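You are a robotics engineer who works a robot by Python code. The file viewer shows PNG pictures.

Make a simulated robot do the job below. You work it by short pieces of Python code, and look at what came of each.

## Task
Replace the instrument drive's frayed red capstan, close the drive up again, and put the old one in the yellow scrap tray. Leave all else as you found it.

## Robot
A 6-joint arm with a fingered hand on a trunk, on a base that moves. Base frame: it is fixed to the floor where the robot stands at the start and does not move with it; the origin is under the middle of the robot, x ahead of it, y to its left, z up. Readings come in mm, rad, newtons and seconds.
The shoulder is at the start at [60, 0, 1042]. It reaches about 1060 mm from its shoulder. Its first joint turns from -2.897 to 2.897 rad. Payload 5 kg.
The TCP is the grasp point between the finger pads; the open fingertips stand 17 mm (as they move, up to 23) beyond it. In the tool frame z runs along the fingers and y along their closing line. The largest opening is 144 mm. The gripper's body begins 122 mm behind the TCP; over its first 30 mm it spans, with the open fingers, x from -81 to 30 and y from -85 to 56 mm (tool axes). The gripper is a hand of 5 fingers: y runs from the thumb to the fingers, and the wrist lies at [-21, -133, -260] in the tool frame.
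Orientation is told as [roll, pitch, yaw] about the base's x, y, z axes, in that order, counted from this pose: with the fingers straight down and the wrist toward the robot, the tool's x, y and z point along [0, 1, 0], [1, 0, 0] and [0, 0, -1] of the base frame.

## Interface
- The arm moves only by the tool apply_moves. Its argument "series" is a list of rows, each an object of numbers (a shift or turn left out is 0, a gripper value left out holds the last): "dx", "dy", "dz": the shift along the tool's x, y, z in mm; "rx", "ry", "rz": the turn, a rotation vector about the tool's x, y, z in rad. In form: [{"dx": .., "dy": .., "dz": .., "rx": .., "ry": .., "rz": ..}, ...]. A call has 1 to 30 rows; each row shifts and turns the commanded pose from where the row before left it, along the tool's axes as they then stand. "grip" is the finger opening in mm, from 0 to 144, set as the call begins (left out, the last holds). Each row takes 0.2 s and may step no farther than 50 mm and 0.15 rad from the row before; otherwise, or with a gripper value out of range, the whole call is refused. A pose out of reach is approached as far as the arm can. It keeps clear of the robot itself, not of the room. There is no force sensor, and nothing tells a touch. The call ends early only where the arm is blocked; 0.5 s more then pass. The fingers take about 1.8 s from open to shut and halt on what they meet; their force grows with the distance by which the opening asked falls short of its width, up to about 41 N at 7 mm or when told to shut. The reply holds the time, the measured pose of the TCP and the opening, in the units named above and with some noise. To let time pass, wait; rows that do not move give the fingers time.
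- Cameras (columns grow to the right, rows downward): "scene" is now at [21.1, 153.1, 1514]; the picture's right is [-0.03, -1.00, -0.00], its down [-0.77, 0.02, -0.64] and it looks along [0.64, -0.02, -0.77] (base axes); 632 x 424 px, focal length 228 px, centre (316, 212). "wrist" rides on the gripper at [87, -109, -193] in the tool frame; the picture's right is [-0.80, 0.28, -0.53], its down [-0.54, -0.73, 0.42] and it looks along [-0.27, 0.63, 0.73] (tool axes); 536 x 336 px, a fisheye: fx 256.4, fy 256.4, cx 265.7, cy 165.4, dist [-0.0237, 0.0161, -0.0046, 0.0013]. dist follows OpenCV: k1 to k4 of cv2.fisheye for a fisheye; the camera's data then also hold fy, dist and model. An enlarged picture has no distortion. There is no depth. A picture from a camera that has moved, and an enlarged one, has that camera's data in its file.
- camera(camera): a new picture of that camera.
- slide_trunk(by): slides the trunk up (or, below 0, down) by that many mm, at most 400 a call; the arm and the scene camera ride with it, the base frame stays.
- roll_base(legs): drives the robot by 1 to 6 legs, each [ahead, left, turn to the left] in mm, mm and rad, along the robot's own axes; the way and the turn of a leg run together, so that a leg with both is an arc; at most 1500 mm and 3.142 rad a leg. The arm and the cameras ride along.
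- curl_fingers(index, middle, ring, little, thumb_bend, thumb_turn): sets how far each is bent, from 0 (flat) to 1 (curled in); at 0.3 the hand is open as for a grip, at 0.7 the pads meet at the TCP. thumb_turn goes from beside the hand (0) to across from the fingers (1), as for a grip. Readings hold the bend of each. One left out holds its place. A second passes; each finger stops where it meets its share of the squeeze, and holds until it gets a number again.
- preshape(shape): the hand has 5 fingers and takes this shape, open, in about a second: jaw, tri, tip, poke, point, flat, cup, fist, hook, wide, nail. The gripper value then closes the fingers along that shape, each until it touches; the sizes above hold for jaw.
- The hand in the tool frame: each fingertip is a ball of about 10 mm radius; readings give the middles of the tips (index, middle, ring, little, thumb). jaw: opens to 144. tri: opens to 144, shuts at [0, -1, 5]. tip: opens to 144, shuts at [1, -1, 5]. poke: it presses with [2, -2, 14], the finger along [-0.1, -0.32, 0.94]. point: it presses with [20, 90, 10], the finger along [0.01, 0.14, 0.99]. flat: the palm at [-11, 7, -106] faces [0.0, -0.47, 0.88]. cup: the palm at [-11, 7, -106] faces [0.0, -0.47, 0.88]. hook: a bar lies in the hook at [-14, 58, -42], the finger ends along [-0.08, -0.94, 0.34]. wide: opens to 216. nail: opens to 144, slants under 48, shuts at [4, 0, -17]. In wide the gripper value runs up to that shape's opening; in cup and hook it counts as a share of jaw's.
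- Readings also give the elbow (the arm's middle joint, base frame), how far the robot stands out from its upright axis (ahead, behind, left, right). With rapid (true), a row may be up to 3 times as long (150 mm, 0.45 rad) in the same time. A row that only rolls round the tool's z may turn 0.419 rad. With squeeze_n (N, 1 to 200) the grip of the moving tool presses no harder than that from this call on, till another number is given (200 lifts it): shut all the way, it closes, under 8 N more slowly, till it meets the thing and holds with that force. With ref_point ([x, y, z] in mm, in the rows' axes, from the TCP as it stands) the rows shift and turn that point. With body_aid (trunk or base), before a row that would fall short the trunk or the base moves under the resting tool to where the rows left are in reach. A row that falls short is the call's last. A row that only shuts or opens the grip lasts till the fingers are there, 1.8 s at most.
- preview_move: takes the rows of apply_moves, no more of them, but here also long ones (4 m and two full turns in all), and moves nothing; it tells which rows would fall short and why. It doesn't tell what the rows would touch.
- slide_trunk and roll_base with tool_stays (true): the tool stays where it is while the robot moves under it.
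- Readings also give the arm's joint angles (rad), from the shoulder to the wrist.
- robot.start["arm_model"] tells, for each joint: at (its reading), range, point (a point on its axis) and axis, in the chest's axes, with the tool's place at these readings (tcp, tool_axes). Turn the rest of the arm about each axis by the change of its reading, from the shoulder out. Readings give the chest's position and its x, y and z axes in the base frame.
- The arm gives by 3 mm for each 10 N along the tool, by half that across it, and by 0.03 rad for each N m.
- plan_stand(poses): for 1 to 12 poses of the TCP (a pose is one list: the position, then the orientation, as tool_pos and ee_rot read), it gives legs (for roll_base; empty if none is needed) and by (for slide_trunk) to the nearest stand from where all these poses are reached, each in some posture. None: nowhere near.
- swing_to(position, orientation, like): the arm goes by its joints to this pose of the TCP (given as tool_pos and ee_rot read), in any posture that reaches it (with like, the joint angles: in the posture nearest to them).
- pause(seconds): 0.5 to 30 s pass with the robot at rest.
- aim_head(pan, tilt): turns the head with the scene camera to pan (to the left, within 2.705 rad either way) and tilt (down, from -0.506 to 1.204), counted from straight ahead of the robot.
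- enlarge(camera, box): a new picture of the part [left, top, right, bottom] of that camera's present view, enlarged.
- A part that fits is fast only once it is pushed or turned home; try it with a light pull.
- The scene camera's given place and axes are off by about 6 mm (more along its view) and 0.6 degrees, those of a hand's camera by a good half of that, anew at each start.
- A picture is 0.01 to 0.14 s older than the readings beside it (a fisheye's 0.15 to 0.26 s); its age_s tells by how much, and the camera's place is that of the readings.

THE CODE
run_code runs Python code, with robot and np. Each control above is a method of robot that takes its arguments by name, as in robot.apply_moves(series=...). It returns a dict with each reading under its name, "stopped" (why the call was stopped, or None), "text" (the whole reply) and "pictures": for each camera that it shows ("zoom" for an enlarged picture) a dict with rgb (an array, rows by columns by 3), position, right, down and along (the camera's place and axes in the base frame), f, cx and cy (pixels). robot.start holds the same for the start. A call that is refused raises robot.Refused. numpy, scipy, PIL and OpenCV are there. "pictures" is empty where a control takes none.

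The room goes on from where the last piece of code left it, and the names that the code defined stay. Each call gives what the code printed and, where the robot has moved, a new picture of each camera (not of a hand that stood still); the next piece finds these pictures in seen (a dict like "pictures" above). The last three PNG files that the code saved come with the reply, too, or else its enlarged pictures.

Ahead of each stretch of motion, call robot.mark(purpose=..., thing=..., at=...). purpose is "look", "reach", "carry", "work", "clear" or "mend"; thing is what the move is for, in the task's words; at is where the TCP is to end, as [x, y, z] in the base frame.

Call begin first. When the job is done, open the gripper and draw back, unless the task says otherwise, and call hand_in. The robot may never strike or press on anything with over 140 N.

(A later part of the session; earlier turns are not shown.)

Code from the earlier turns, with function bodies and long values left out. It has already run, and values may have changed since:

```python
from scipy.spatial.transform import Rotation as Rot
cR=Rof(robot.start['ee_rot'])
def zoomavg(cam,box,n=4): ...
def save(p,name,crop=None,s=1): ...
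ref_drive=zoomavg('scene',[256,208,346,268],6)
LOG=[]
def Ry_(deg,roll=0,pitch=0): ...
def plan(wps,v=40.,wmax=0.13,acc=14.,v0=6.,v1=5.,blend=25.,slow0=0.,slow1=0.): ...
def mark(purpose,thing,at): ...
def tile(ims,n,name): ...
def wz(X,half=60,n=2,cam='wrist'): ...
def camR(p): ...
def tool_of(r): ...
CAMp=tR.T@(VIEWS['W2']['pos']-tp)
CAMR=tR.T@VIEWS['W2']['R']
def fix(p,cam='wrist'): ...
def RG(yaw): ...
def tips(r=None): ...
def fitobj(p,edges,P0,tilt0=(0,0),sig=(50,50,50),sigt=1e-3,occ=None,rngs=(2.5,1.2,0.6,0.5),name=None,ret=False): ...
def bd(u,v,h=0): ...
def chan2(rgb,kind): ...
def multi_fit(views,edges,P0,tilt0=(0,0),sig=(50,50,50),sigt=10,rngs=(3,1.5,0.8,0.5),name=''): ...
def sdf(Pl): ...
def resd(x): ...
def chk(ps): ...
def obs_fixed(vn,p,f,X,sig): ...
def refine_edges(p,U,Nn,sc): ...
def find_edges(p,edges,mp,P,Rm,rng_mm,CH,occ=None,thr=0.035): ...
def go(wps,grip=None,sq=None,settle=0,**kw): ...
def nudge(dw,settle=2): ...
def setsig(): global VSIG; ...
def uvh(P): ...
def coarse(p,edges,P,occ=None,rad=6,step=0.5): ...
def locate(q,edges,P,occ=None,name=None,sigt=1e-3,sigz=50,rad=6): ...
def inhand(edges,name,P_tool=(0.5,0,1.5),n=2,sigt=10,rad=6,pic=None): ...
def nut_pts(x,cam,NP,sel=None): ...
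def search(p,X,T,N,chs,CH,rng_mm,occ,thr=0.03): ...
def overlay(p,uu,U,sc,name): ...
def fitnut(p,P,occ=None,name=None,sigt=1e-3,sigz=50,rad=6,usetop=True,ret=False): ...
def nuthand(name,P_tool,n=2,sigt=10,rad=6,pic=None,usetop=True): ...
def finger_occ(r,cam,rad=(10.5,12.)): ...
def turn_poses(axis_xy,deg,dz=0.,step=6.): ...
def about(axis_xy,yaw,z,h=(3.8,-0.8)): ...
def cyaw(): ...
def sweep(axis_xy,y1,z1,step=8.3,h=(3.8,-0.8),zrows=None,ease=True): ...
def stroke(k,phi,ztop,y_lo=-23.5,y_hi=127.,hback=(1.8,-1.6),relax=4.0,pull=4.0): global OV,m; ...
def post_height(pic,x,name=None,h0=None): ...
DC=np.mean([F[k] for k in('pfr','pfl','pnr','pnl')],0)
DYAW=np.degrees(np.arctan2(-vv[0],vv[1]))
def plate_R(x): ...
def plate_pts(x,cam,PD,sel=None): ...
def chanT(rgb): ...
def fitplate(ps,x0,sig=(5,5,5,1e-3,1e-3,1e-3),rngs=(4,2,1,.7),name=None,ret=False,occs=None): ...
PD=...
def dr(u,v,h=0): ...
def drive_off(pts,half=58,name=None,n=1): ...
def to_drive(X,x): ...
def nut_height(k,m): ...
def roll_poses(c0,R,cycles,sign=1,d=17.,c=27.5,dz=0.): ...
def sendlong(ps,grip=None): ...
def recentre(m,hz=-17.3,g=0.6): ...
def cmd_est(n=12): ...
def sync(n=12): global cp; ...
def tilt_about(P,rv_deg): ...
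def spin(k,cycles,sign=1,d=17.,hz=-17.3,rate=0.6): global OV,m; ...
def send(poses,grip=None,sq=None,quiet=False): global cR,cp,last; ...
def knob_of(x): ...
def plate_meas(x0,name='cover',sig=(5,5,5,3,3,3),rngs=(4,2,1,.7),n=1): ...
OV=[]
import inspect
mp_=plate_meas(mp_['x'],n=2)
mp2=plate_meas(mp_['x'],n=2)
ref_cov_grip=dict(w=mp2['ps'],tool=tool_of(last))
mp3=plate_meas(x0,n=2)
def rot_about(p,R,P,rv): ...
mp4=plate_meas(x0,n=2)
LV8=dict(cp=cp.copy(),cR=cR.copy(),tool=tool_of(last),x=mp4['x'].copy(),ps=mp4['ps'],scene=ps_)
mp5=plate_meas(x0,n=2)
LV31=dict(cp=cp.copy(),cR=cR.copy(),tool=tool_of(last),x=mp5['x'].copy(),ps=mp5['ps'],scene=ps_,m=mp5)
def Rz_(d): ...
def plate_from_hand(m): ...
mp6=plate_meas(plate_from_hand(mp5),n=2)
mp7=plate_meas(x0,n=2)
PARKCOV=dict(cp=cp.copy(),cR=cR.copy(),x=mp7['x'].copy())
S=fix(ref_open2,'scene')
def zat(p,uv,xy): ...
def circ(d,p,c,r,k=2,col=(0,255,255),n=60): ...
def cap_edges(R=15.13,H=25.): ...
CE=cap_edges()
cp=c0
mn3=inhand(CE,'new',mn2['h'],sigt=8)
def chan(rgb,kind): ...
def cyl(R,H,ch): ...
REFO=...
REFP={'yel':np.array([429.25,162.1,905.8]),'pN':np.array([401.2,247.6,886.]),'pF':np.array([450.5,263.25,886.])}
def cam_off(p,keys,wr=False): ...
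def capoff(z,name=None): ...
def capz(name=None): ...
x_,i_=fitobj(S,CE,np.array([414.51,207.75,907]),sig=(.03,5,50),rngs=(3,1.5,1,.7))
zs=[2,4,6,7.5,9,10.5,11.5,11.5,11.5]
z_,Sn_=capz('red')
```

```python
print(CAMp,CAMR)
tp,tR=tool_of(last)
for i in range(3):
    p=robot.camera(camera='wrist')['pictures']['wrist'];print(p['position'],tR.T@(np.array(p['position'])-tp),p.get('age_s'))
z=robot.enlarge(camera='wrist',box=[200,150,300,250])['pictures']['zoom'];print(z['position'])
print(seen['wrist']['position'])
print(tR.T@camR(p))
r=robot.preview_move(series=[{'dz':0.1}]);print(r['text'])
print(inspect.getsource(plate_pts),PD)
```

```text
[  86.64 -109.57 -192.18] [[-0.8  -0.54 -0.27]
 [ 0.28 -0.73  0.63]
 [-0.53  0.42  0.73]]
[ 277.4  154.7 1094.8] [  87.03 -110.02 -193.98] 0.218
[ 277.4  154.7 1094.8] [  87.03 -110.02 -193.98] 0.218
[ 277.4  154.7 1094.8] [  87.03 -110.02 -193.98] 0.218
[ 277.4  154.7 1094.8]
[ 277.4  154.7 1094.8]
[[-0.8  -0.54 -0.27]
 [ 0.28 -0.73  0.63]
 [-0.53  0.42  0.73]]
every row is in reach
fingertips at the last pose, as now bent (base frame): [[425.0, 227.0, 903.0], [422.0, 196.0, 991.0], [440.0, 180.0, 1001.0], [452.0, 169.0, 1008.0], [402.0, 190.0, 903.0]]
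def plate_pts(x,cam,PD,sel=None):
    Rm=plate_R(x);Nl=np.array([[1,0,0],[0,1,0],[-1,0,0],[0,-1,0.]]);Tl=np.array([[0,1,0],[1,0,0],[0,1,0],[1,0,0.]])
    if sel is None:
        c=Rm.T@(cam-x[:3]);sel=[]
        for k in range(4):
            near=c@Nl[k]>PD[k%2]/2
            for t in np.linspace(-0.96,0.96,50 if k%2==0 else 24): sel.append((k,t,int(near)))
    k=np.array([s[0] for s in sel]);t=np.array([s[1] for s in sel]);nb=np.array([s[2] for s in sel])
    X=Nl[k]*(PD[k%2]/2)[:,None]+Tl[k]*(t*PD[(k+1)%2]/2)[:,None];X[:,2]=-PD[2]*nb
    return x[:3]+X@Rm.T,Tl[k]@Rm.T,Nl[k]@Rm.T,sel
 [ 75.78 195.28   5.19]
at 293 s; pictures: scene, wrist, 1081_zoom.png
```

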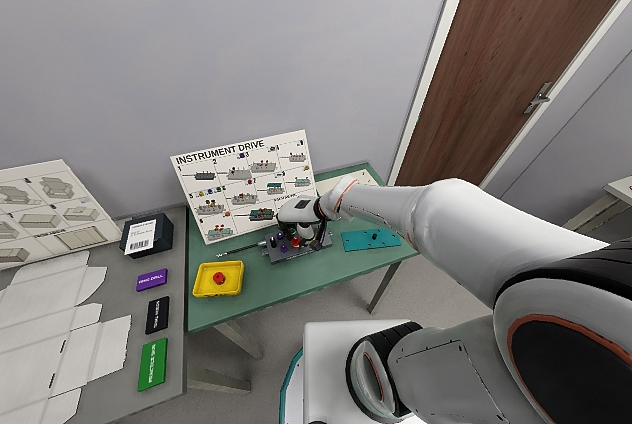

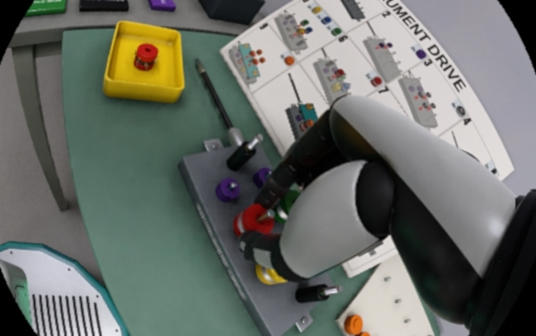

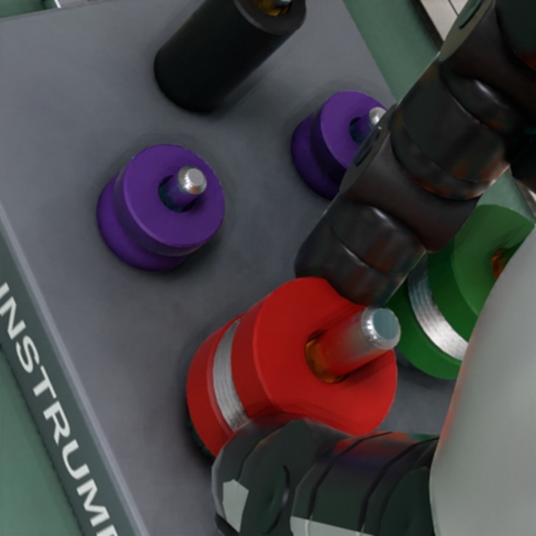

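```python
for nm,m_,tl in (('grip',mp2,ref_cov_grip['tool']),('lv8',mp4,LV8['tool']),('lv31',mp5,LV31['tool'])):
    tp,tR=tl;print(nm,tR.T@(m_['ps'][0]['position']-tp))
rr=[L['r'] for L in LOG]
def tl_at(t): 
    r=[q for q in rr if abs(q['t']-t)<0.15][-1];return tool_of(r),r
rows_=[]
for nm,m_,t in (('open',mp_,247.4),('grip',mp2,248.3),('lift',mp3,249.8),('lv8',mp4,251.1),('lv31',mp5,253.3),('carry',mp6,257.0),('down',mp7,258.5)):
    (tp,tR),r=tl_at(t);c=tR.T@(m_['ps'][0]['position']-tp);rows_.append(c)
CAMT=np.mean(rows_,0);print(CAMT,np.std(rows_,0))
for (nm,m_,t),c in zip((('open',mp_,247.4),('grip',mp2,248.3),('lift',mp3,249.8),('lv8',mp4,251.1),('lv31',mp5,253.3),('carry',mp6,257.0),('down',mp7,258.5)),rows_):
    (tp,tR),r=tl_at(t)
    print(nm,'h',m_['h'],'-> ',m_['h']-(c-CAMT),'plate axis in tool',np.degrees((m_['Rt']@[0,0,1])[:2]),r['fingertips'][0],r['fingertips'][4])
```

```text
grip [  85.97 -104.63 -190.27]
lv8 [  86.01 -104.37 -190.5 ]
lv31 [  84.11 -104.86 -191.37]
[  85.58 -104.99 -191.07] [0.93 0.88 0.64]
open h [ 0.46  2.23 -1.63] ->  [-1.1   2.15 -1.02] plate axis in tool [-0.03  3.11] [1.0, 24.4, 6.3] [-0.5, -25.2, 4.0]
grip h [-0.37  0.58  1.14] ->  [-0.77  0.23  0.34] plate axis in tool [0.3 3.2] [0.8, 12.6, 6.8] [0.1, -19.2, 3.4]
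lift h [-1.42 -0.64  1.49] ->  [-0.63  1.48  0.92] plate axis in tool [-0.6   6.86] [1.4, 13.4, 5.2] [-0.5, -17.0, 3.9]
lv8 h [-0.72  0.93  0.61] ->  [-1.15  0.31  0.04] plate axis in tool [-0.81  7.7 ] [1.4, 13.4, 5.2] [-0.5, -17.0, 3.9]
lv31 h [-2.51 -0.08 -0.09] ->  [-1.05 -0.2   0.21] plate axis in tool [-1.3   8.04] [1.4, 13.4, 5.2] [-0.5, -17.0, 3.9]
carry h [-0.6   0.45  0.06] ->  [-1.02 -0.09  0.02] plate axis in tool [-1.71  8.56] [1.7, 12.5, 6.7] [0.4, -18.3, 3.2]
down h [-1.29 -0.68 -1.16] ->  [-0.73 -1.08 -0.1 ] plate axis in tool [0.34 7.49] [1.7, 12.5, 6.7] [0.4, -18.3, 3.2]
at 293 s; pictures: none, as the robot has not moved
```

```python
CAMT=np.array([85.3,-105.0,-190.9])
def toolc(q):
    tp,tR=tool_of(last);return q['position']-tR@CAMT,tR
def plate_meas(x0,name='cover',sig=(5,5,5,3,3,3),rngs=(4,2,1,.7),n=1):
    Rm=plate_R(x0);pts=[x0[:3]+Rm@np.array(p) for p in[(0,60,0),(-10,0,0),(-10,-60,0)]]
    ps=[fix(wz(P,58,n)) for P in pts]
    x,info=fitplate(ps,x0,sig=sig,name=name,rngs=rngs,occs=[finger_occ(last,ps[0]['position'])]*3)
    tp,tR=toolc(ps[0]);h=tR.T@(knob_of(x)-tp);Rt=tR.T@plate_R(x)
    print(name,x,'knob in tool',h,'axis',np.degrees(Rt[:2,2]),'tcp by cam',tp,info['n'],'%.3f'%info['med']);return dict(x=x,h=h,ps=ps,Rt=Rt,pt=tR.T@(x[:3]-tp))
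def inhand(edges,name,P_tool=(0.5,0,1.5),n=2,sigt=10,rad=6,pic=None):
    tp,tR=tool_of(last);P=tp+tR@np.array(P_tool,float)
    p=pic or wz(P+[0,0,-5],42,n);q=fix(p);tp,tR=toolc(q)
    x,info=locate(q,edges,P,finger_occ(last,q['position']),name,sigt,rad=rad)
    h=tR.T@(x[:3]-tp);ax=tR.T@Rot.from_rotvec(np.radians([x[3],x[4],0])).apply([0,0,1.])
    print(name,'world',x,'tool',h,'tcp by cam',tp,'n',info['n'],'med %.3f'%info['med']);return dict(x=x,h=h,ax=ax,pic=p,info=info)
HK2=np.array([-0.5,-0.8,0.8])
Rk=PARKCOV['cR'];G_=knob_of(PARKCOV['x'])-Rk@HK2;print(G_,PARKCOV['cp'])
send([(np.array([cp[0],cp[1],906]),cR)]*1,quiet=True)
mark('clear','new red capstan',cp+[0,0,50])
c0=cp.copy()
pre=[(c0,cR)]*2
ps=plan([(c0+[0,0,56],cR),([432,60,964],Rk@np.eye(3) if False else RG(80)),([G_[0],G_[1],925],Rk),(G_+[0,0,1.5],Rk)],v=42,v0=6,slow0=10,v1=4,slow1=8,blend=20)
chk(pre+ps)
k=next(i for i,(p,R) in enumerate(ps) if p[2]>935)+1
send(pre+ps[:k],grip=42,quiet=True)
mark('reach','cover knob',G_)
send(ps[k:]+[ps[-1]]*2,grip=27);tips()
OV.clear();mq=plate_meas(PARKCOV['x'],n=2)
ps_=zoomavg('scene',[274,220,322,252],6);save(ps_,'b.png',s=2);Snew=fix(ps_,'scene')
x_,i_=fitobj(Snew,CE,np.array([414.51,207.75,907]),sig=(.03,5,50),rngs=(3,1.5,1,.7));print('new',x_,i_,cam_off(Snew,('yel','pF'))[0])
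save(wz(knob_of(mq['x']),45,2),'a.png')
```

```text
[447.79 -58.47 878.45] [446.97 -57.04 875.52]
rows 17 q4max 2.49 q6min 0.63 maxstep [0.14 0.11 0.   0.09 0.1  0.19 0.24] end [ 0.48  0.32  0.    1.99  0.16  1.64 -2.94]
t=299.5 pos=[449.2 -59.7 878.5] cmd=[447.78 -58.48 879.96] err=[ 1.42 -1.22 -1.46] yaw=94.8 rerr=[0.06 0.01 0.08] open=27.6 stopped=None
index [446.09 -36.83 876.62] thumb [451.08 -83.45 871.81] mid [448.59 -60.14 874.21] | tool [ 1.2 22.6  4.9] [  0.1 -24.5   3.5]
cover [446.66 -47.82 857.46  -0.01  -0.08   5.41] knob in tool [1.67 0.66 1.92] axis [0.03 7.56] tcp by cam [449.71 -60.51 878.88] [50 24 94 24] 0.026
new [414.51 207.81 905.12  -0.     0.  ] {'n': 106, 'med': np.float64(0.08862441236741793)} [-0.11 -0.07  0.  ]
at 299 s; pictures: scene, wrist, b.png, a.png
```

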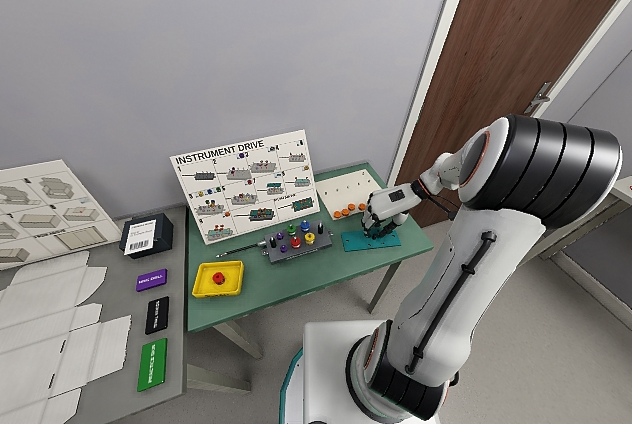

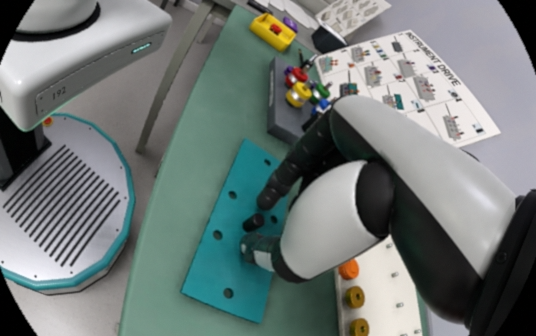

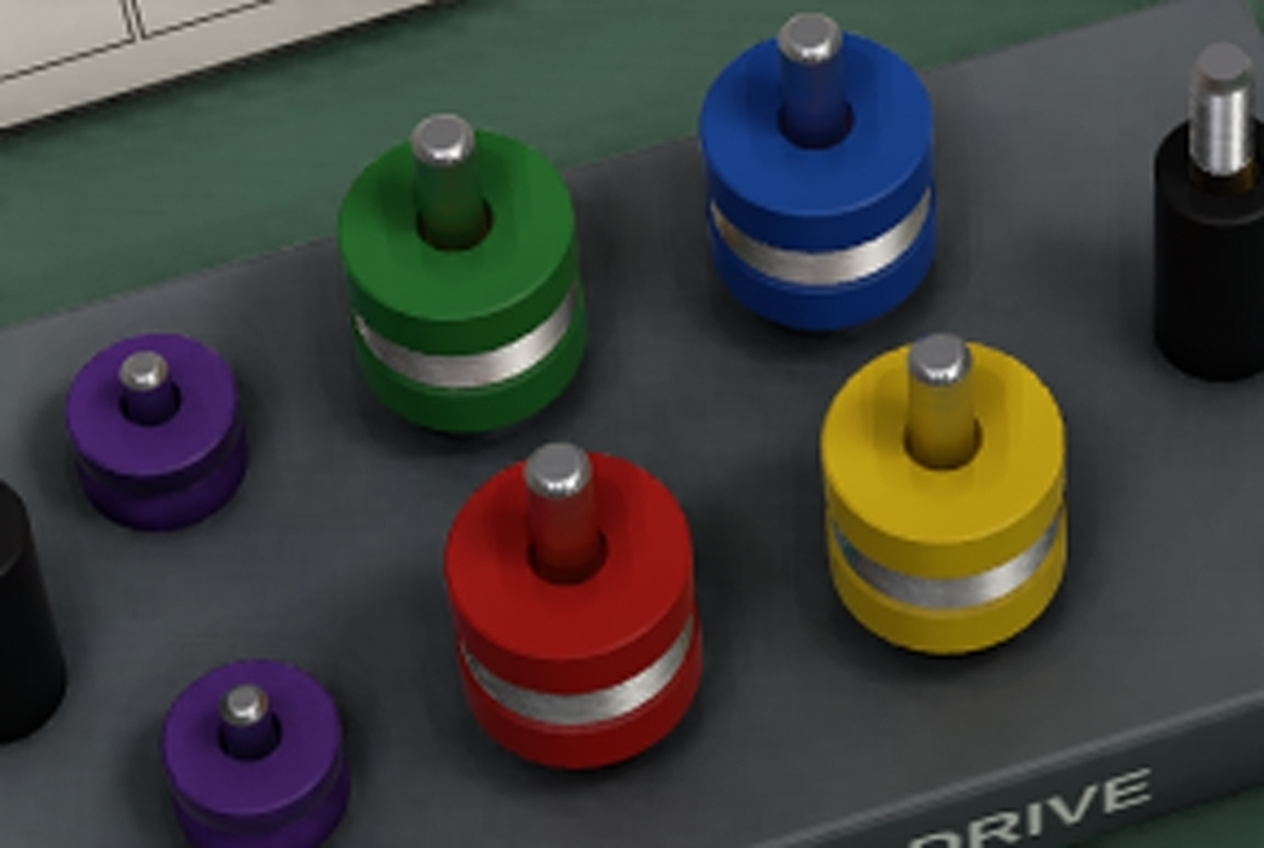

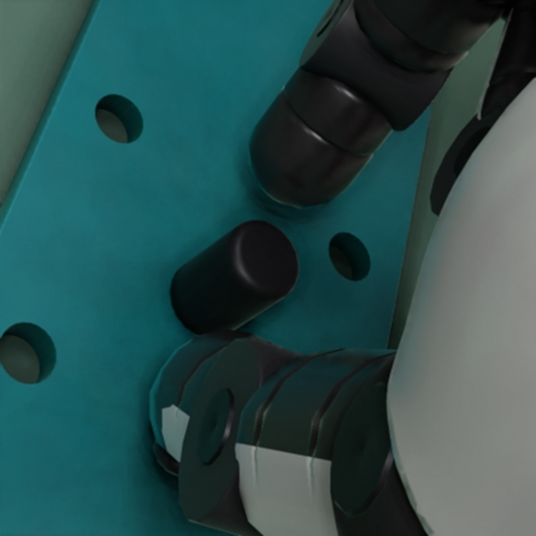

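```python
d_=mq['h']-HK2
nudge(cR@(d_*np.array([0.85,0.8,0.7])));tips()
OV.clear();mq2=plate_meas(mq['x'],n=2)
save(wz(knob_of(mq2['x']),45,2),'a.png')
```

```text
t=300.1 pos=[447.3 -59.5 878.6] cmd=[445.88 -57.33 879.33] err=[ 1.42 -2.17 -0.73] yaw=94.8 rerr=[0.06 0.01 0.08] open=27.6 stopped=None
index [444.19 -36.63 876.72] thumb [449.18 -83.25 871.91] mid [446.69 -59.94 874.31] | tool [ 1.2 22.6  4.9] [  0.1 -24.5   3.5]
cover [446.93 -48.53 857.12   0.13  -0.21   5.39] knob in tool [-1.17 -0.26  1.27] axis [0.17 7.43] tcp by cam [447.01 -60.51 877.99] [56 22 94 24] 0.019
at 300 s; pictures: scene, wrist, a.png
```

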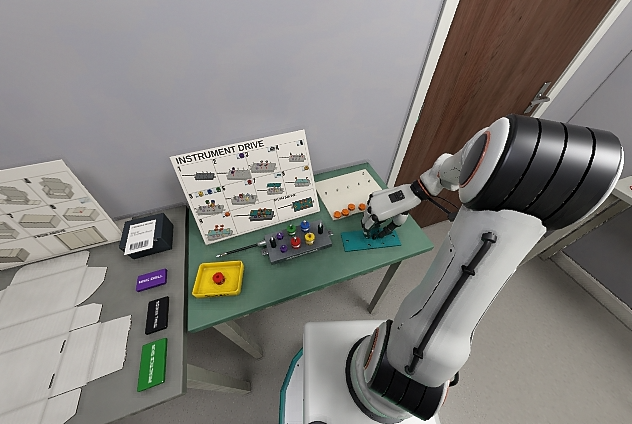

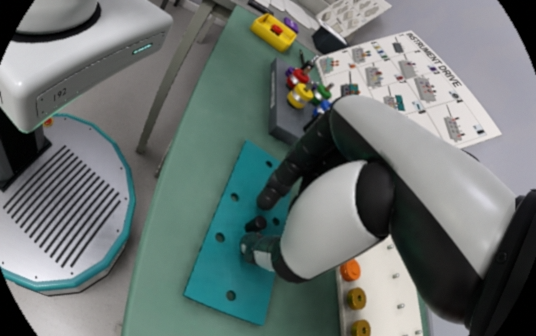

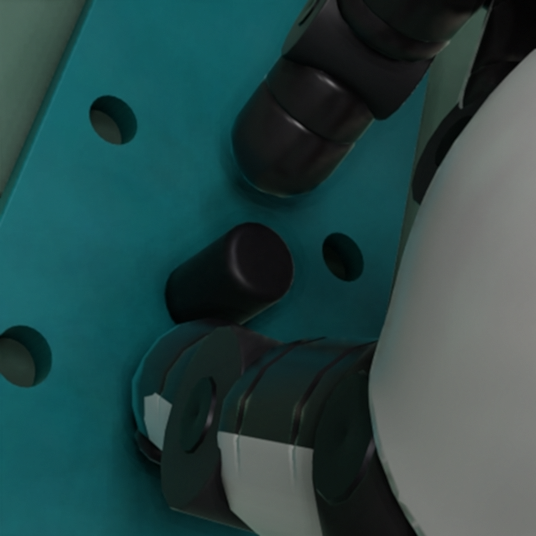

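```python
tgt=cp+cR@np.array([-0.3,0,0.2])
send([(tgt,cR)]*2,grip=0,sq=8);tips()
mark('carry','cover',[446,193,935])
send([(cp+[0,0,z],cR) for z in (1.5,4,8,13,18,22,22,22)]);tips()
x0=mq2['x'].copy();x0[2]+=21;x0[3]=-2
OV.clear();mq3=plate_meas(x0,n=2,rngs=(6,4,2,1,.7))
save(wz(knob_of(mq3['x']),45,2),'a.png');tile(OV,3,'c.png')
```

```text
t=302.0 pos=[447.1 -59.5 878.1] cmd=[446.17 -57.28 879.13] err=[ 0.93 -2.22 -1.03] yaw=94.8 rerr=[0.06 0.01 0.08] open=11.6 stopped=None
index [445.35 -45.64 874.81] thumb [447.77 -75.93 871.88] mid [446.56 -60.78 873.35] | tool [ 0.6 13.4  5.1] [  0.7 -17.1   4. ]
t=303.8 pos=[446.7 -58.4 901.7] cmd=[446.15 -57.26 901.12] err=[ 0.55 -1.14  0.58] yaw=94.9 rerr=[0.   0.   0.19] open=9.3 stopped=None
index [443.71 -43.35 898.46] thumb [448.12 -73.86 895.52] mid [445.92 -58.6  896.99] | tool [ 1.7 14.7  5.2] [ -0.1 -16.2   4.1]
cover [446.87 -47.72 877.47  -6.12  -0.54   6.19] knob in tool [-1.23  0.92  2.76] axis [-0.04 13.52] tcp by cam [447.04 -58.84 900.85] [41 28 97 24] 0.017
at 304 s; pictures: scene, wrist, a.png, c.png
```

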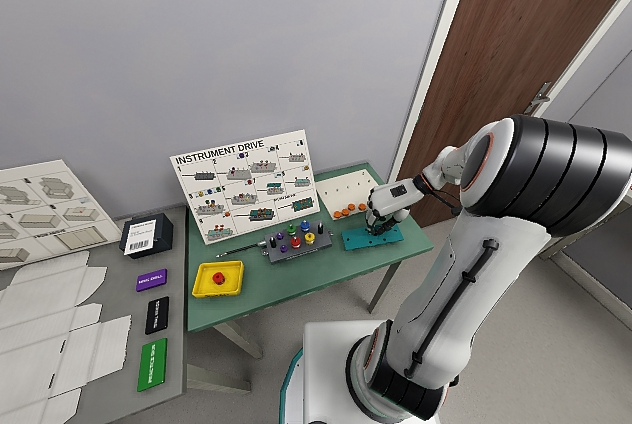

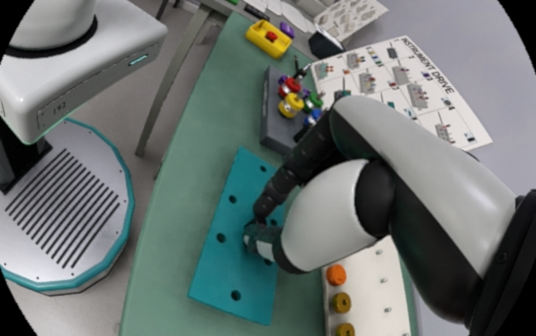

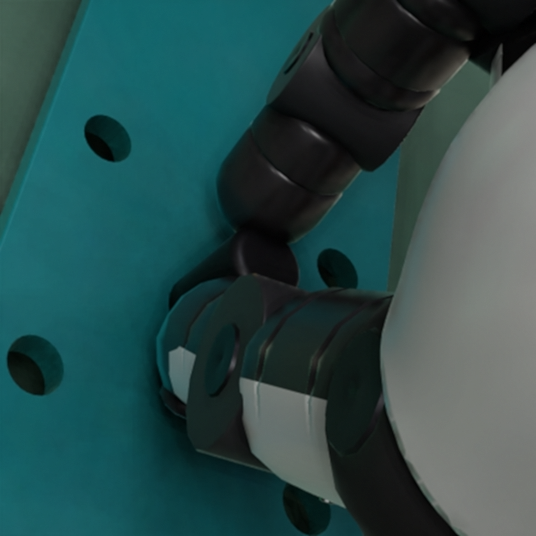

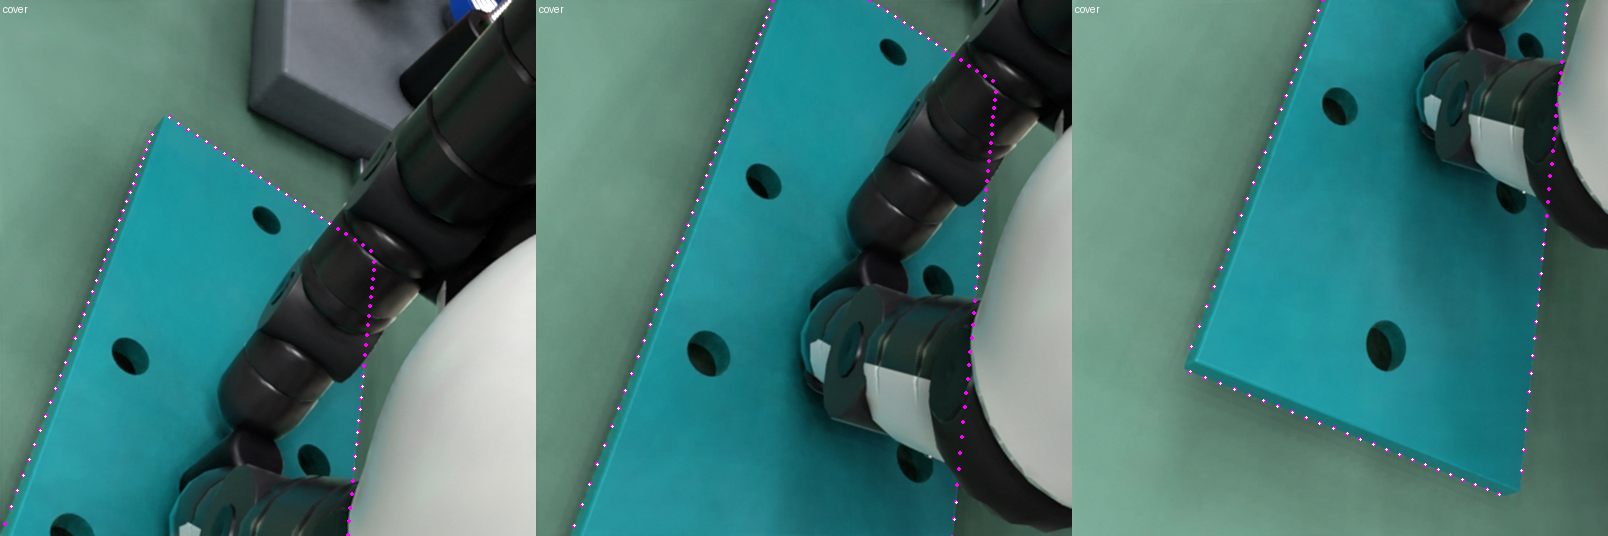

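```python
def level_rv(x): return -np.array([x[3],x[4],0.])
Pp=knob_of(mq3['x'])-[0,0,10];rv=level_rv(mq3['x'])*1.05
ps=[rot_about(cp,cR,Pp,rv*a) for a in (0.25,0.55,0.85,1,1,1)]
send(ps);tips()
x0=mq3['x'].copy();x0[2]+=1.3;x0[3:5]=0
OV.clear();mq4=plate_meas(x0,n=2,rngs=(6,4,2,1,.7))
save(wz(knob_of(mq4['x']),45,2),'a.png');save(zoomavg('scene',[355,215,400,245],2),'b.png',s=1.5)
```

```text
t=305.6 pos=[447.9 -58.1 900.1] cmd=[446.26 -58.66 901.08] err=[ 1.64  0.56 -0.98] yaw=94.1 rerr=[-1.07  0.48 -0.42] open=0.1 stopped=None
index [445.85 -50.06 895.84] thumb [448.42 -65.85 893.7 ] mid [447.14 -57.95 894.77] | tool [1.4 7.  6. ] [ 0.  -9.   4.5]
cover [448.07 -46.08 857.93   0.26   0.04   7.7 ] knob in tool [-2.53 -6.14 23.17] axis [ 0.54 12.58] tcp by cam [447.54 -57.42 901.45] [26  0 98 24] 0.025
at 306 s; pictures: scene, wrist, a.png, b.png
```

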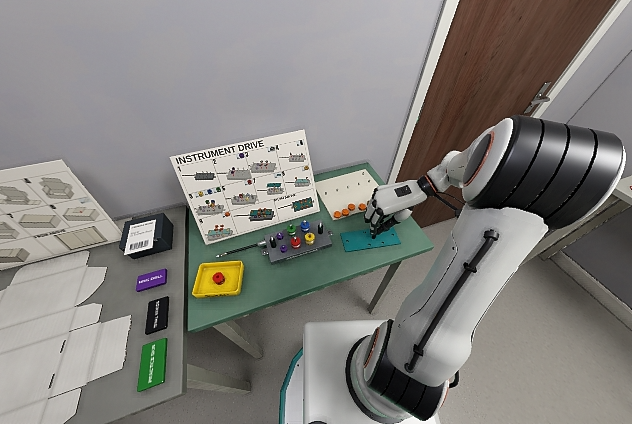

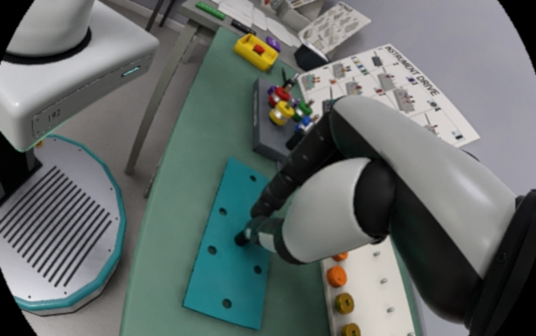

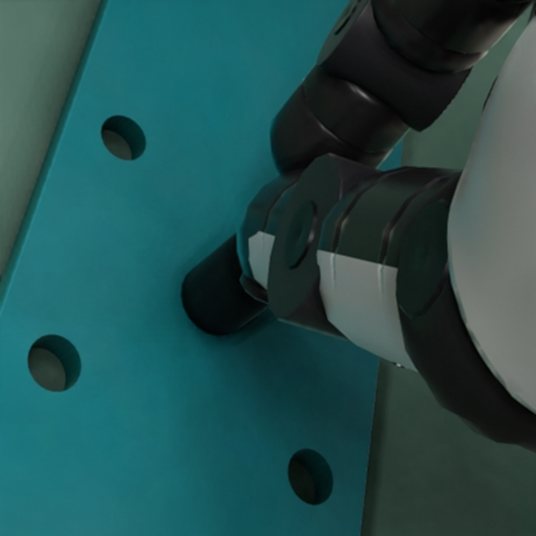

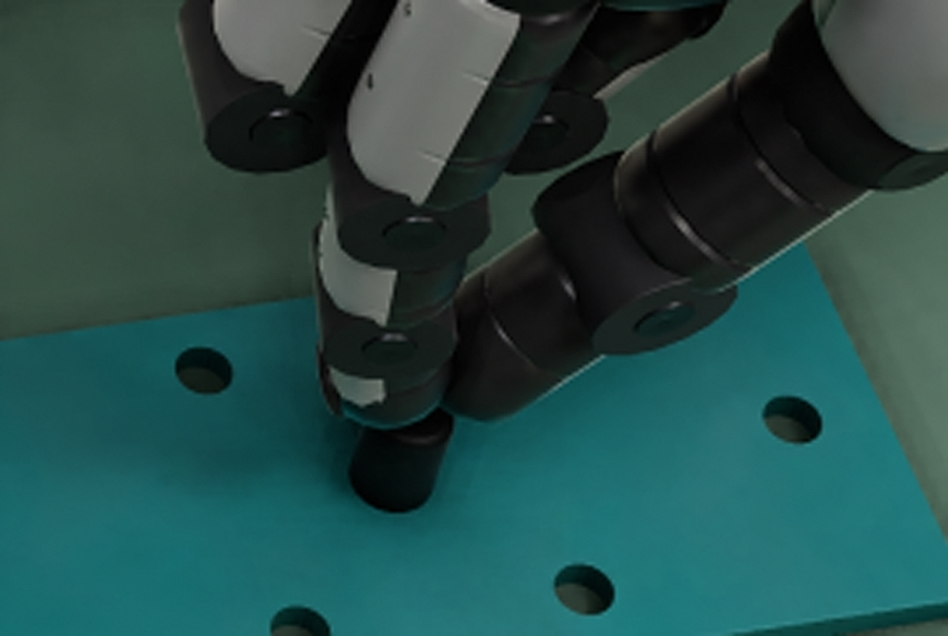

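```python
print(last['joint angles'])
OV.clear();mq5=plate_meas(np.r_[mq4['x'][:3],0,0,mq4['x'][5]],n=2)
Rk=Ry_(mq5['x'][5]+90-0.3,pitch=-1.0);HK3=np.array([-0.6,-0.8,-1.2])
G_=knob_of(mq5['x'])-Rk@HK3;print(G_)
sync()
ps=plan([([G_[0],G_[1],896],Rk),(G_+[0,0,1.5],Rk)],v=10,wmax=0.05,v0=3,v1=3,blend=4);chk(ps)
mark('mend','cover knob',G_)
send(ps+[ps[-1]]*2,grip=27);tips()
OV.clear();mq6=plate_meas(mq5['x'],n=2)
save(wz(knob_of(mq6['x']),45,2),'a.png');save(zoomavg('scene',[355,215,400,245],2),'b.png',s=1.5)
```

```text
[0.52, 0.335, 0.0, 1.948, 0.129, 1.784, -3.009]
cover [448.18 -46.05 857.53   0.09  -0.15   7.66] knob in tool [-2.58 -6.13 23.53] axis [ 0.71 12.76] tcp by cam [447.54 -57.42 901.45] [ 29  29 100  24] 0.017
[449.23 -57.21 875.93]
  sync [0.33 0.18 0.65]
rows 7 q4max 2.01 q6min 1.54 maxstep [0.02 0.02 0.   0.01 0.01 0.05 0.04] end [ 0.42  0.27  0.    2.01  0.12  1.54 -2.86]
t=307.6 pos=[449.4 -55.4 876.8] cmd=[449.19 -57.21 877.4 ] err=[ 0.21  1.81 -0.6 ] yaw=97.6 rerr=[0.03 0.25 0.29] open=29.6 stopped=None
index [446.29 -32.33 872.84] thumb [452.96 -79.86 872.23] mid [449.63 -56.1  872.54] | tool [ 0.  23.2  4.4] [ -0.3 -24.8   4.1]
cover [447.13 -46.18 856.91   0.08  -0.32   7.65] knob in tool [-1.29 -0.92  0.03] axis [0.56 1.05] tcp by cam [447.42 -57.33 876.55] [22 17 87 24] 0.027
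at 308 s; pictures: scene, wrist, a.png, b.png
```

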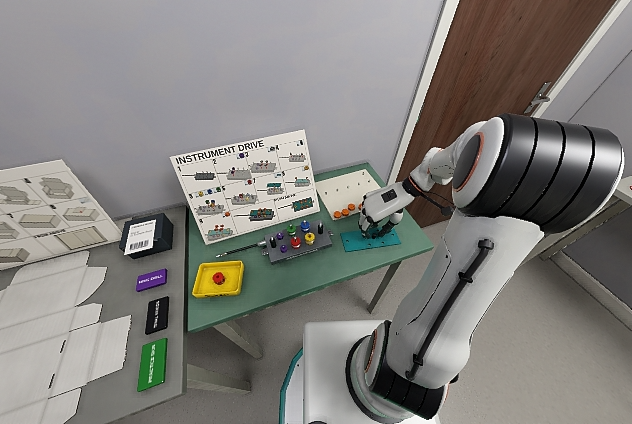

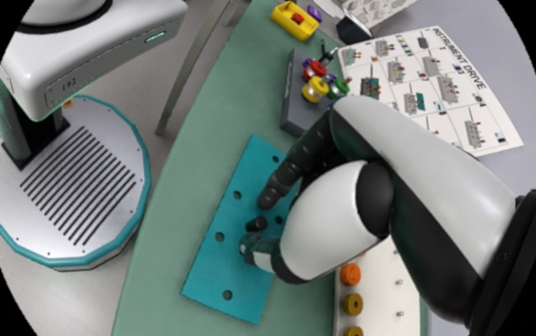

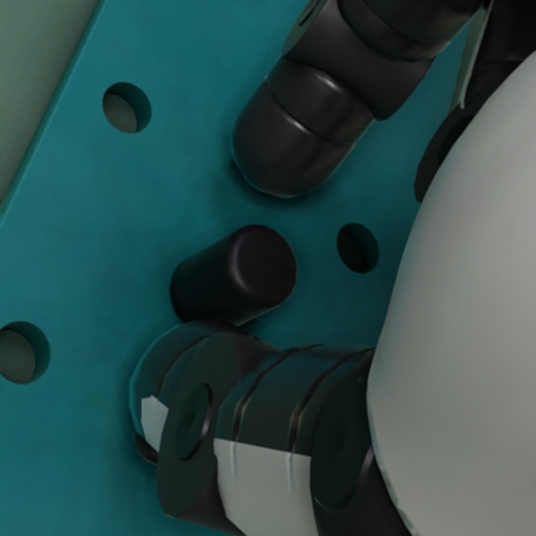

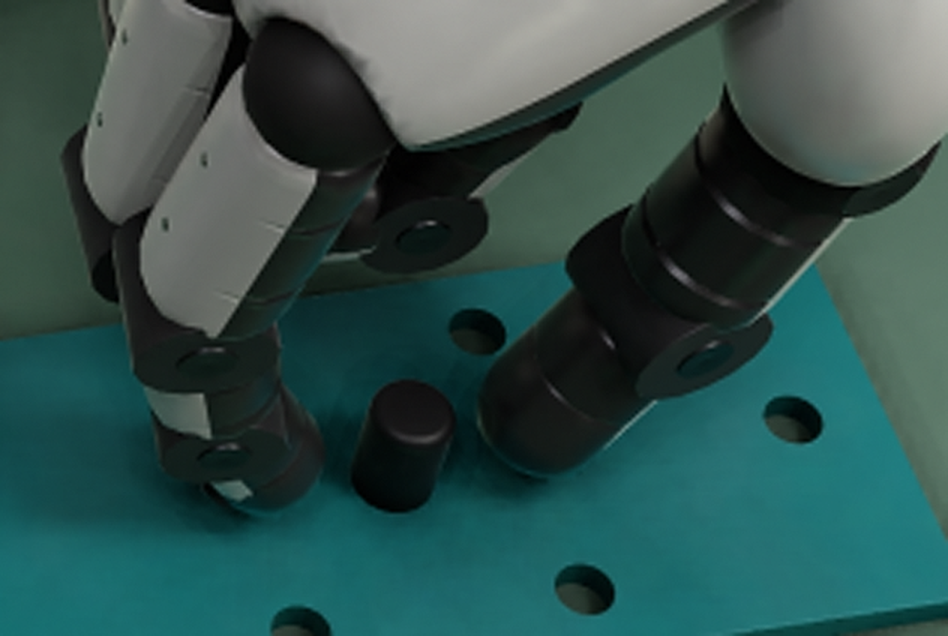

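```python
tgt=cp+cR@np.array([-0.9,0,1.5])
send([(tgt,cR)]*2,quiet=True)
send([(tgt,cR)]*2,grip=0,sq=8);tips()
OV.clear();mq7=plate_meas(mq6['x'],n=1)
mark('carry','cover',[446,193,935])
send([(cp+[0,0,z],cR) for z in (1.5,4,7,10,12,12,12)]);tips()
x0=mq7['x'].copy();x0[2]+=11;x0[3]=-3
OV.clear();mq8=plate_meas(x0,n=2,rngs=(6,4,2,1,.7))
save(wz(knob_of(mq8['x']),45,2),'a.png');save(zoomavg('scene',[335,205,410,255],2),'b.png',s=1.5)
```

```text
t=310.1 pos=[450.4 -56.6 875.7] cmd=[450.08 -57.07 875.9 ] err=[ 0.32  0.47 -0.2 ] yaw=97.6 rerr=[0.03 0.25 0.29] open=10.6 stopped=None
index [446.03 -43.75 869.56] thumb [452.89 -74.54 870.95] mid [449.46 -59.14 870.26] | tool [ 2.6 13.2  6.4] [ -0.1 -18.2   4.4]
cover [449.12 -47.69 855.95   0.11  -0.32   7.65] knob in tool [-0.33 -0.38 -1.39] axis [0.56 1.02] tcp by cam [450.42 -59.23 874.15] [30 19 90 24] 0.035
t=311.7 pos=[450.1 -57.6 887.6] cmd=[450.08 -57.09 887.9 ] err=[ 0.02 -0.51 -0.3 ] yaw=97.6 rerr=[0.03 0.25 0.29] open=10.3 stopped=None
index [445.73 -44.75 881.46] thumb [452.49 -74.85 882.97] mid [449.11 -59.8  882.22] | tool [ 2.6 13.2  6.4] [ -0.1 -17.5   4.3]
cover [449.39 -48.53 867.03  -3.38  -0.57   8.82] knob in tool [-0.64 -0.42 -0.97] axis [0.34 4.51] tcp by cam [450.53 -58.83 886.35] [41 20 91 24] 0.022
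at 312 s; pictures: scene, wrist, a.png, b.png
```

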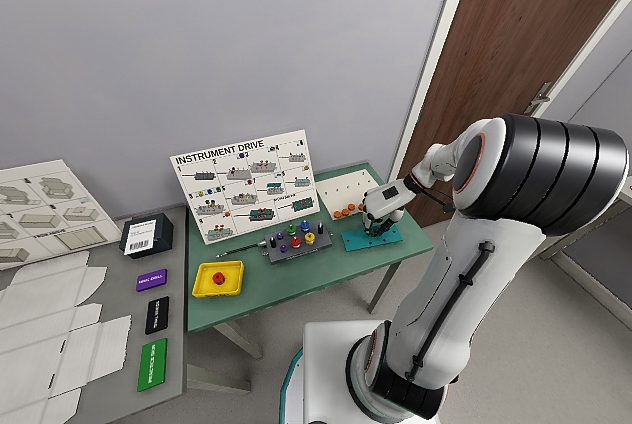

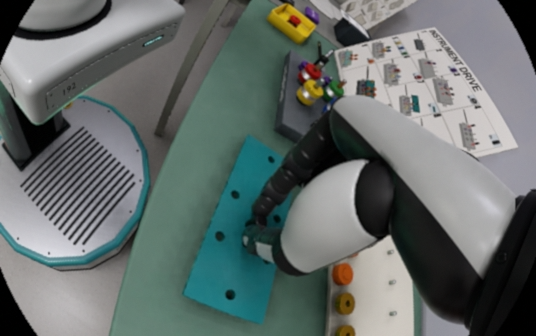

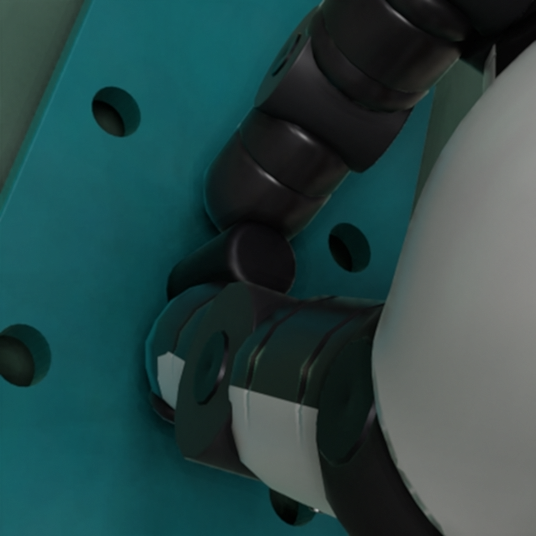

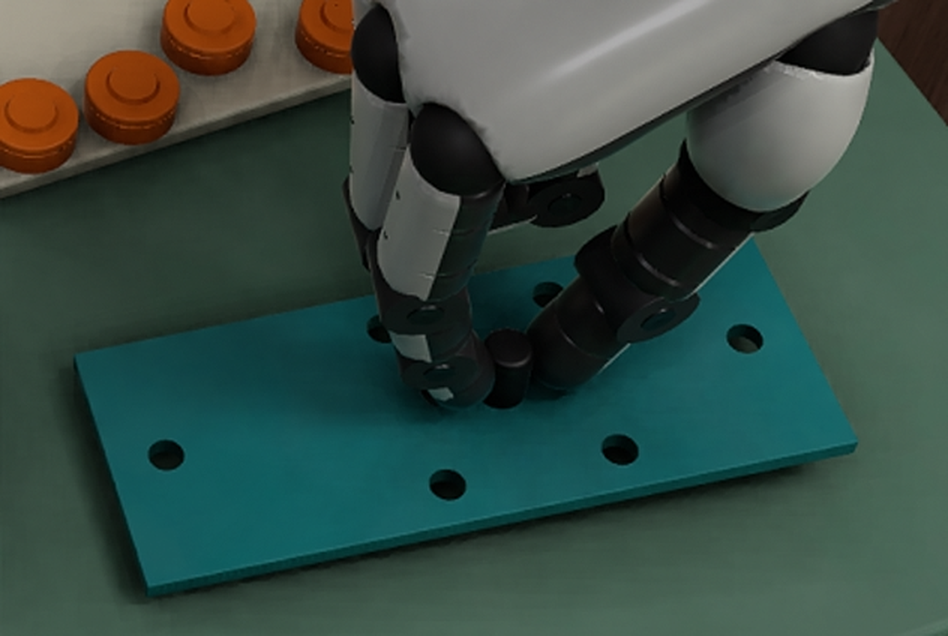

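```python
def hand_for(m,xp):
    Rh=plate_R(xp)@m['Rt'].T;return np.array(xp[:3])-Rh@m['pt'],Rh
XH=np.r_[DC[0],DC[1],942.,0.3,0,DYAW]
ph,Rh=hand_for(mq8,XH);ph=ph+[0,0.5,0.5];print(ph)
R1=Rz_(-DYAW+10)@Rh
wps=[([449,-54,918],R1),([448,-15,969],Rz_(-6)@Rh),([ph[0],ph[1],970],Rh),(ph,Rh)]
ps=plan(wps,v=26,acc=6,v0=4,v1=3,blend=25);chk(ps)
print(np.array([p for p,R in ps]).round(0).tolist())
send(ps+[ps[-1]]*2);tips()
OV.clear();mr=plate_meas(XH,n=2,rngs=(6,4,2,1,.7));tile(OV,3,'c.png')
Sh=zoomavg('scene',[250,200,352,268],3);save(Sh,'b.png',s=1.5)
```

```text
[445.88 193.45 961.11]
rows 16 q4max 2.00 q6min 1.52 maxstep [0.06 0.04 0.   0.02 0.03 0.06 0.04] end [-0.11  0.13  0.    1.99  0.31  1.52 -2.51]
[[450.0, -56.0, 895.0], [449.0, -55.0, 907.0], [449.0, -50.0, 923.0], [449.0, -36.0, 941.0], [448.0, -21.0, 959.0], [448.0, -0.0, 968.0], [448.0, 24.0, 969.0], [447.0, 49.0, 969.0], [447.0, 74.0, 969.0], [447.0, 98.0, 970.0], [447.0, 123.0, 970.0], [446.0, 148.0, 970.0], [446.0, 170.0, 970.0], [446.0, 186.0, 970.0], [446.0, 193.0, 967.0], [446.0, 193.0, 961.0]]
t=315.9 pos=[444.3 192.3 961. ] cmd=[445.91 193.43 961.08] err=[-1.61 -1.13 -0.08] yaw=106.3 rerr=[-0.03 -0.03 -0.14] open=11.9 stopped=None
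index [437.93 204.69 955.73] thumb [447.93 175.98 956.51] mid [442.93 190.33 956.12] | tool [ 2.6 13.2  6.4] [  1.1 -17.    3.1]
cover [440.2  202.11 941.44  -2.42   0.21  14.88] knob in tool [ 1.08 -0.4  -0.11] axis [-0.66  7.  ] tcp by cam [444.47 192.09 961.42] [42 20 85 15] 0.036
at 316 s; pictures: scene, wrist, c.png, b.png
```

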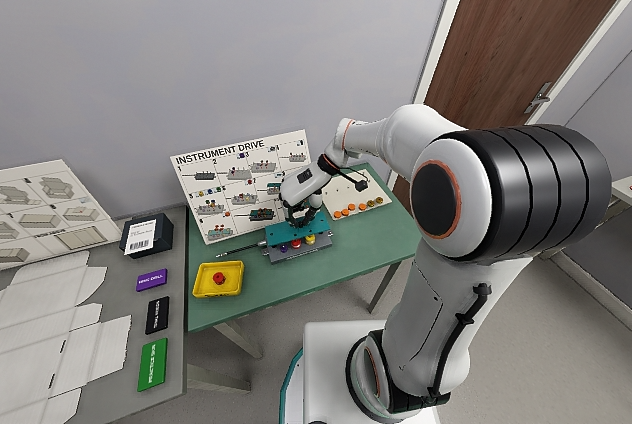

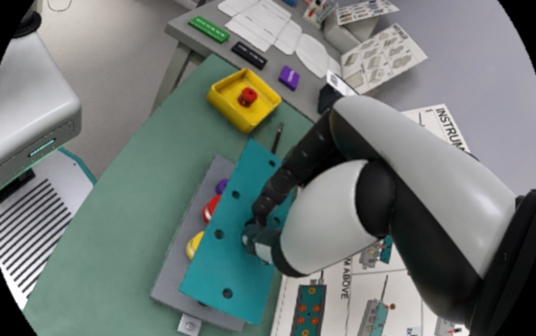

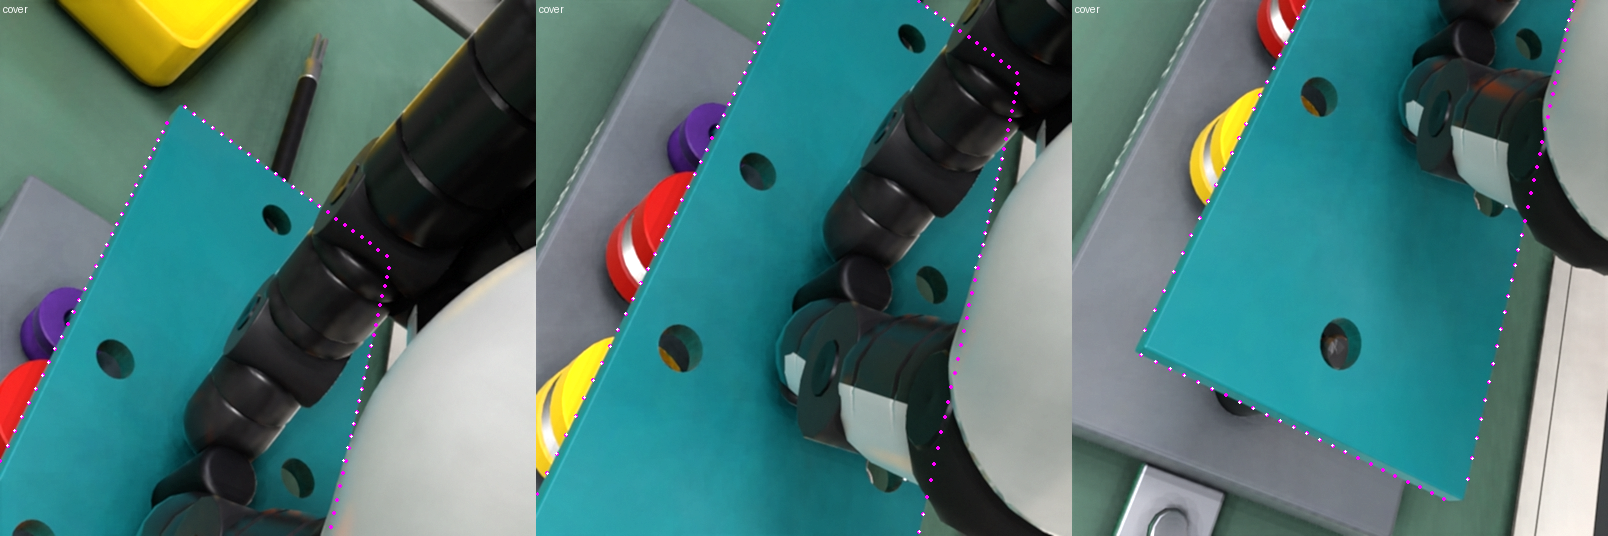

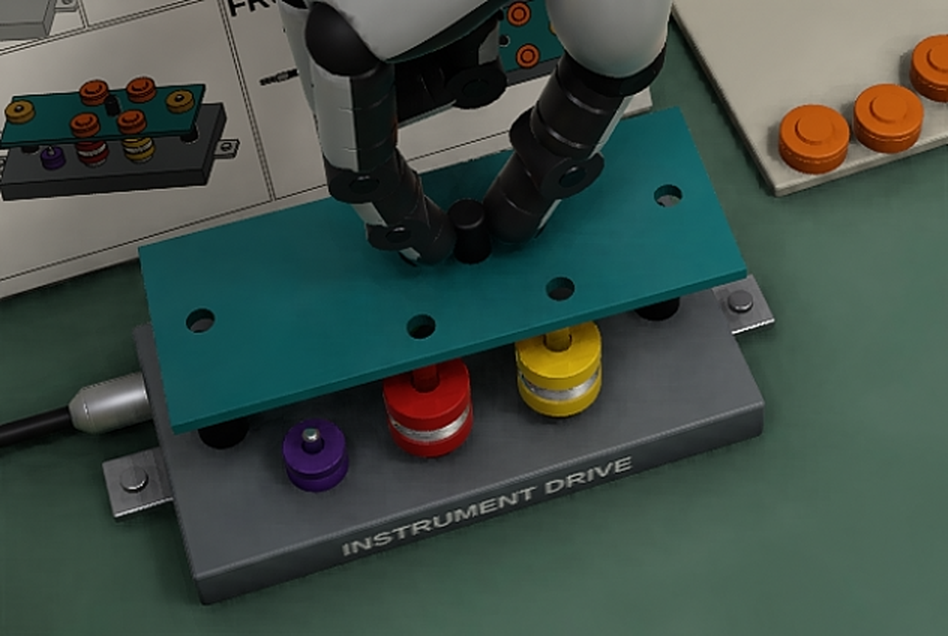

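```python
XD=np.r_[DC,0,0,DYAW]
Sr=fix(ref_drive,'scene');xr,i_=fitplate([Sr],XD,sig=(5,5,.01,1e-3,1e-3,3));print('ref scene',xr,i_,cam_off(Sr,('pN',))[1])
def cov_scene(xw,pic=None,name='scene'):
    Sx=fix(pic or zoomavg('scene',[256,204,346,264],3),'scene');o,dd=cam_off(Sx,('yel','pN'))
    x,i_=fitplate([Sx],xw,sig=(8,8,.7,.25,.25,3),rngs=(5,3,1.5,1),name=name,occs=[finger_occ(last,Sx['position'])])
    print('scene',x,i_,'cam off',dd.round(2).tolist());return x,Sx
OV.clear()
xs_,Sx=cov_scene(mr['x'])
xs2,i_=fitplate([Sx],mr['x'],sig=(8,8,8,3,3,3),rngs=(5,3,1.5,1),occs=[finger_occ(last,Sx['position'])]);print('scene free',xs2,i_)
xs3,i_=fitplate([Sr],XD,sig=(8,8,8,3,3,3),rngs=(5,3,1.5,1));print('ref free',xs3,i_)
for p in mr['ps']: 
    for k_ in ('yel','pN'):
        try:
            x_,info=locate(p,REFO[k_][0],REFP[k_],occ=finger_occ(last,p['position']),sigz=.05,rad=3,name=k_);print(k_,x_[:3]-REFP[k_],info)
        except Exception as e: print(k_,'fail')
tile([o for o in OV if o.width<900],3,'c.png')
```

```text
ref scene [442.62 204.15 914.43  -0.     0.    17.63] {'n': array([34, 22, 50, 18]), 'med': np.float64(0.041531241754903775)} [[-0.17 -0.02 -0.  ]]
scene [440.81 201.78 941.17  -2.89   0.1   14.82] {'n': array([30, 24, 50, 24]), 'med': np.float64(0.02924690721508049)} cam off [[-0.12, 0.02, -0.01], [-0.1, -0.04, 0.0]]
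scene free [440.83 201.8  941.14  -2.93   0.08  14.8 ] {'n': array([30, 24, 50, 24]), 'med': np.float64(0.032768032764280704)}
ref free [442.42 204.11 914.73  -0.04   0.11  17.62] {'n': array([34, 22, 50, 18]), 'med': np.float64(0.029871005819300574)}
few edges
yel fail
pN [-0.31  0.28  0.  ] {'n': 43, 'med': np.float64(0.09266978124732346)}
yel [-1.14  1.12  0.  ] {'n': 31, 'med': np.float64(0.02706797640899913)}
pN [-0.26  0.29  0.  ] {'n': 42, 'med': np.float64(0.07099076873702923)}
yel [-1.23  0.7   0.01] {'n': 49, 'med': np.float64(0.04399484672001552)}
few edges
pN fail
at 316 s; pictures: c.png
```

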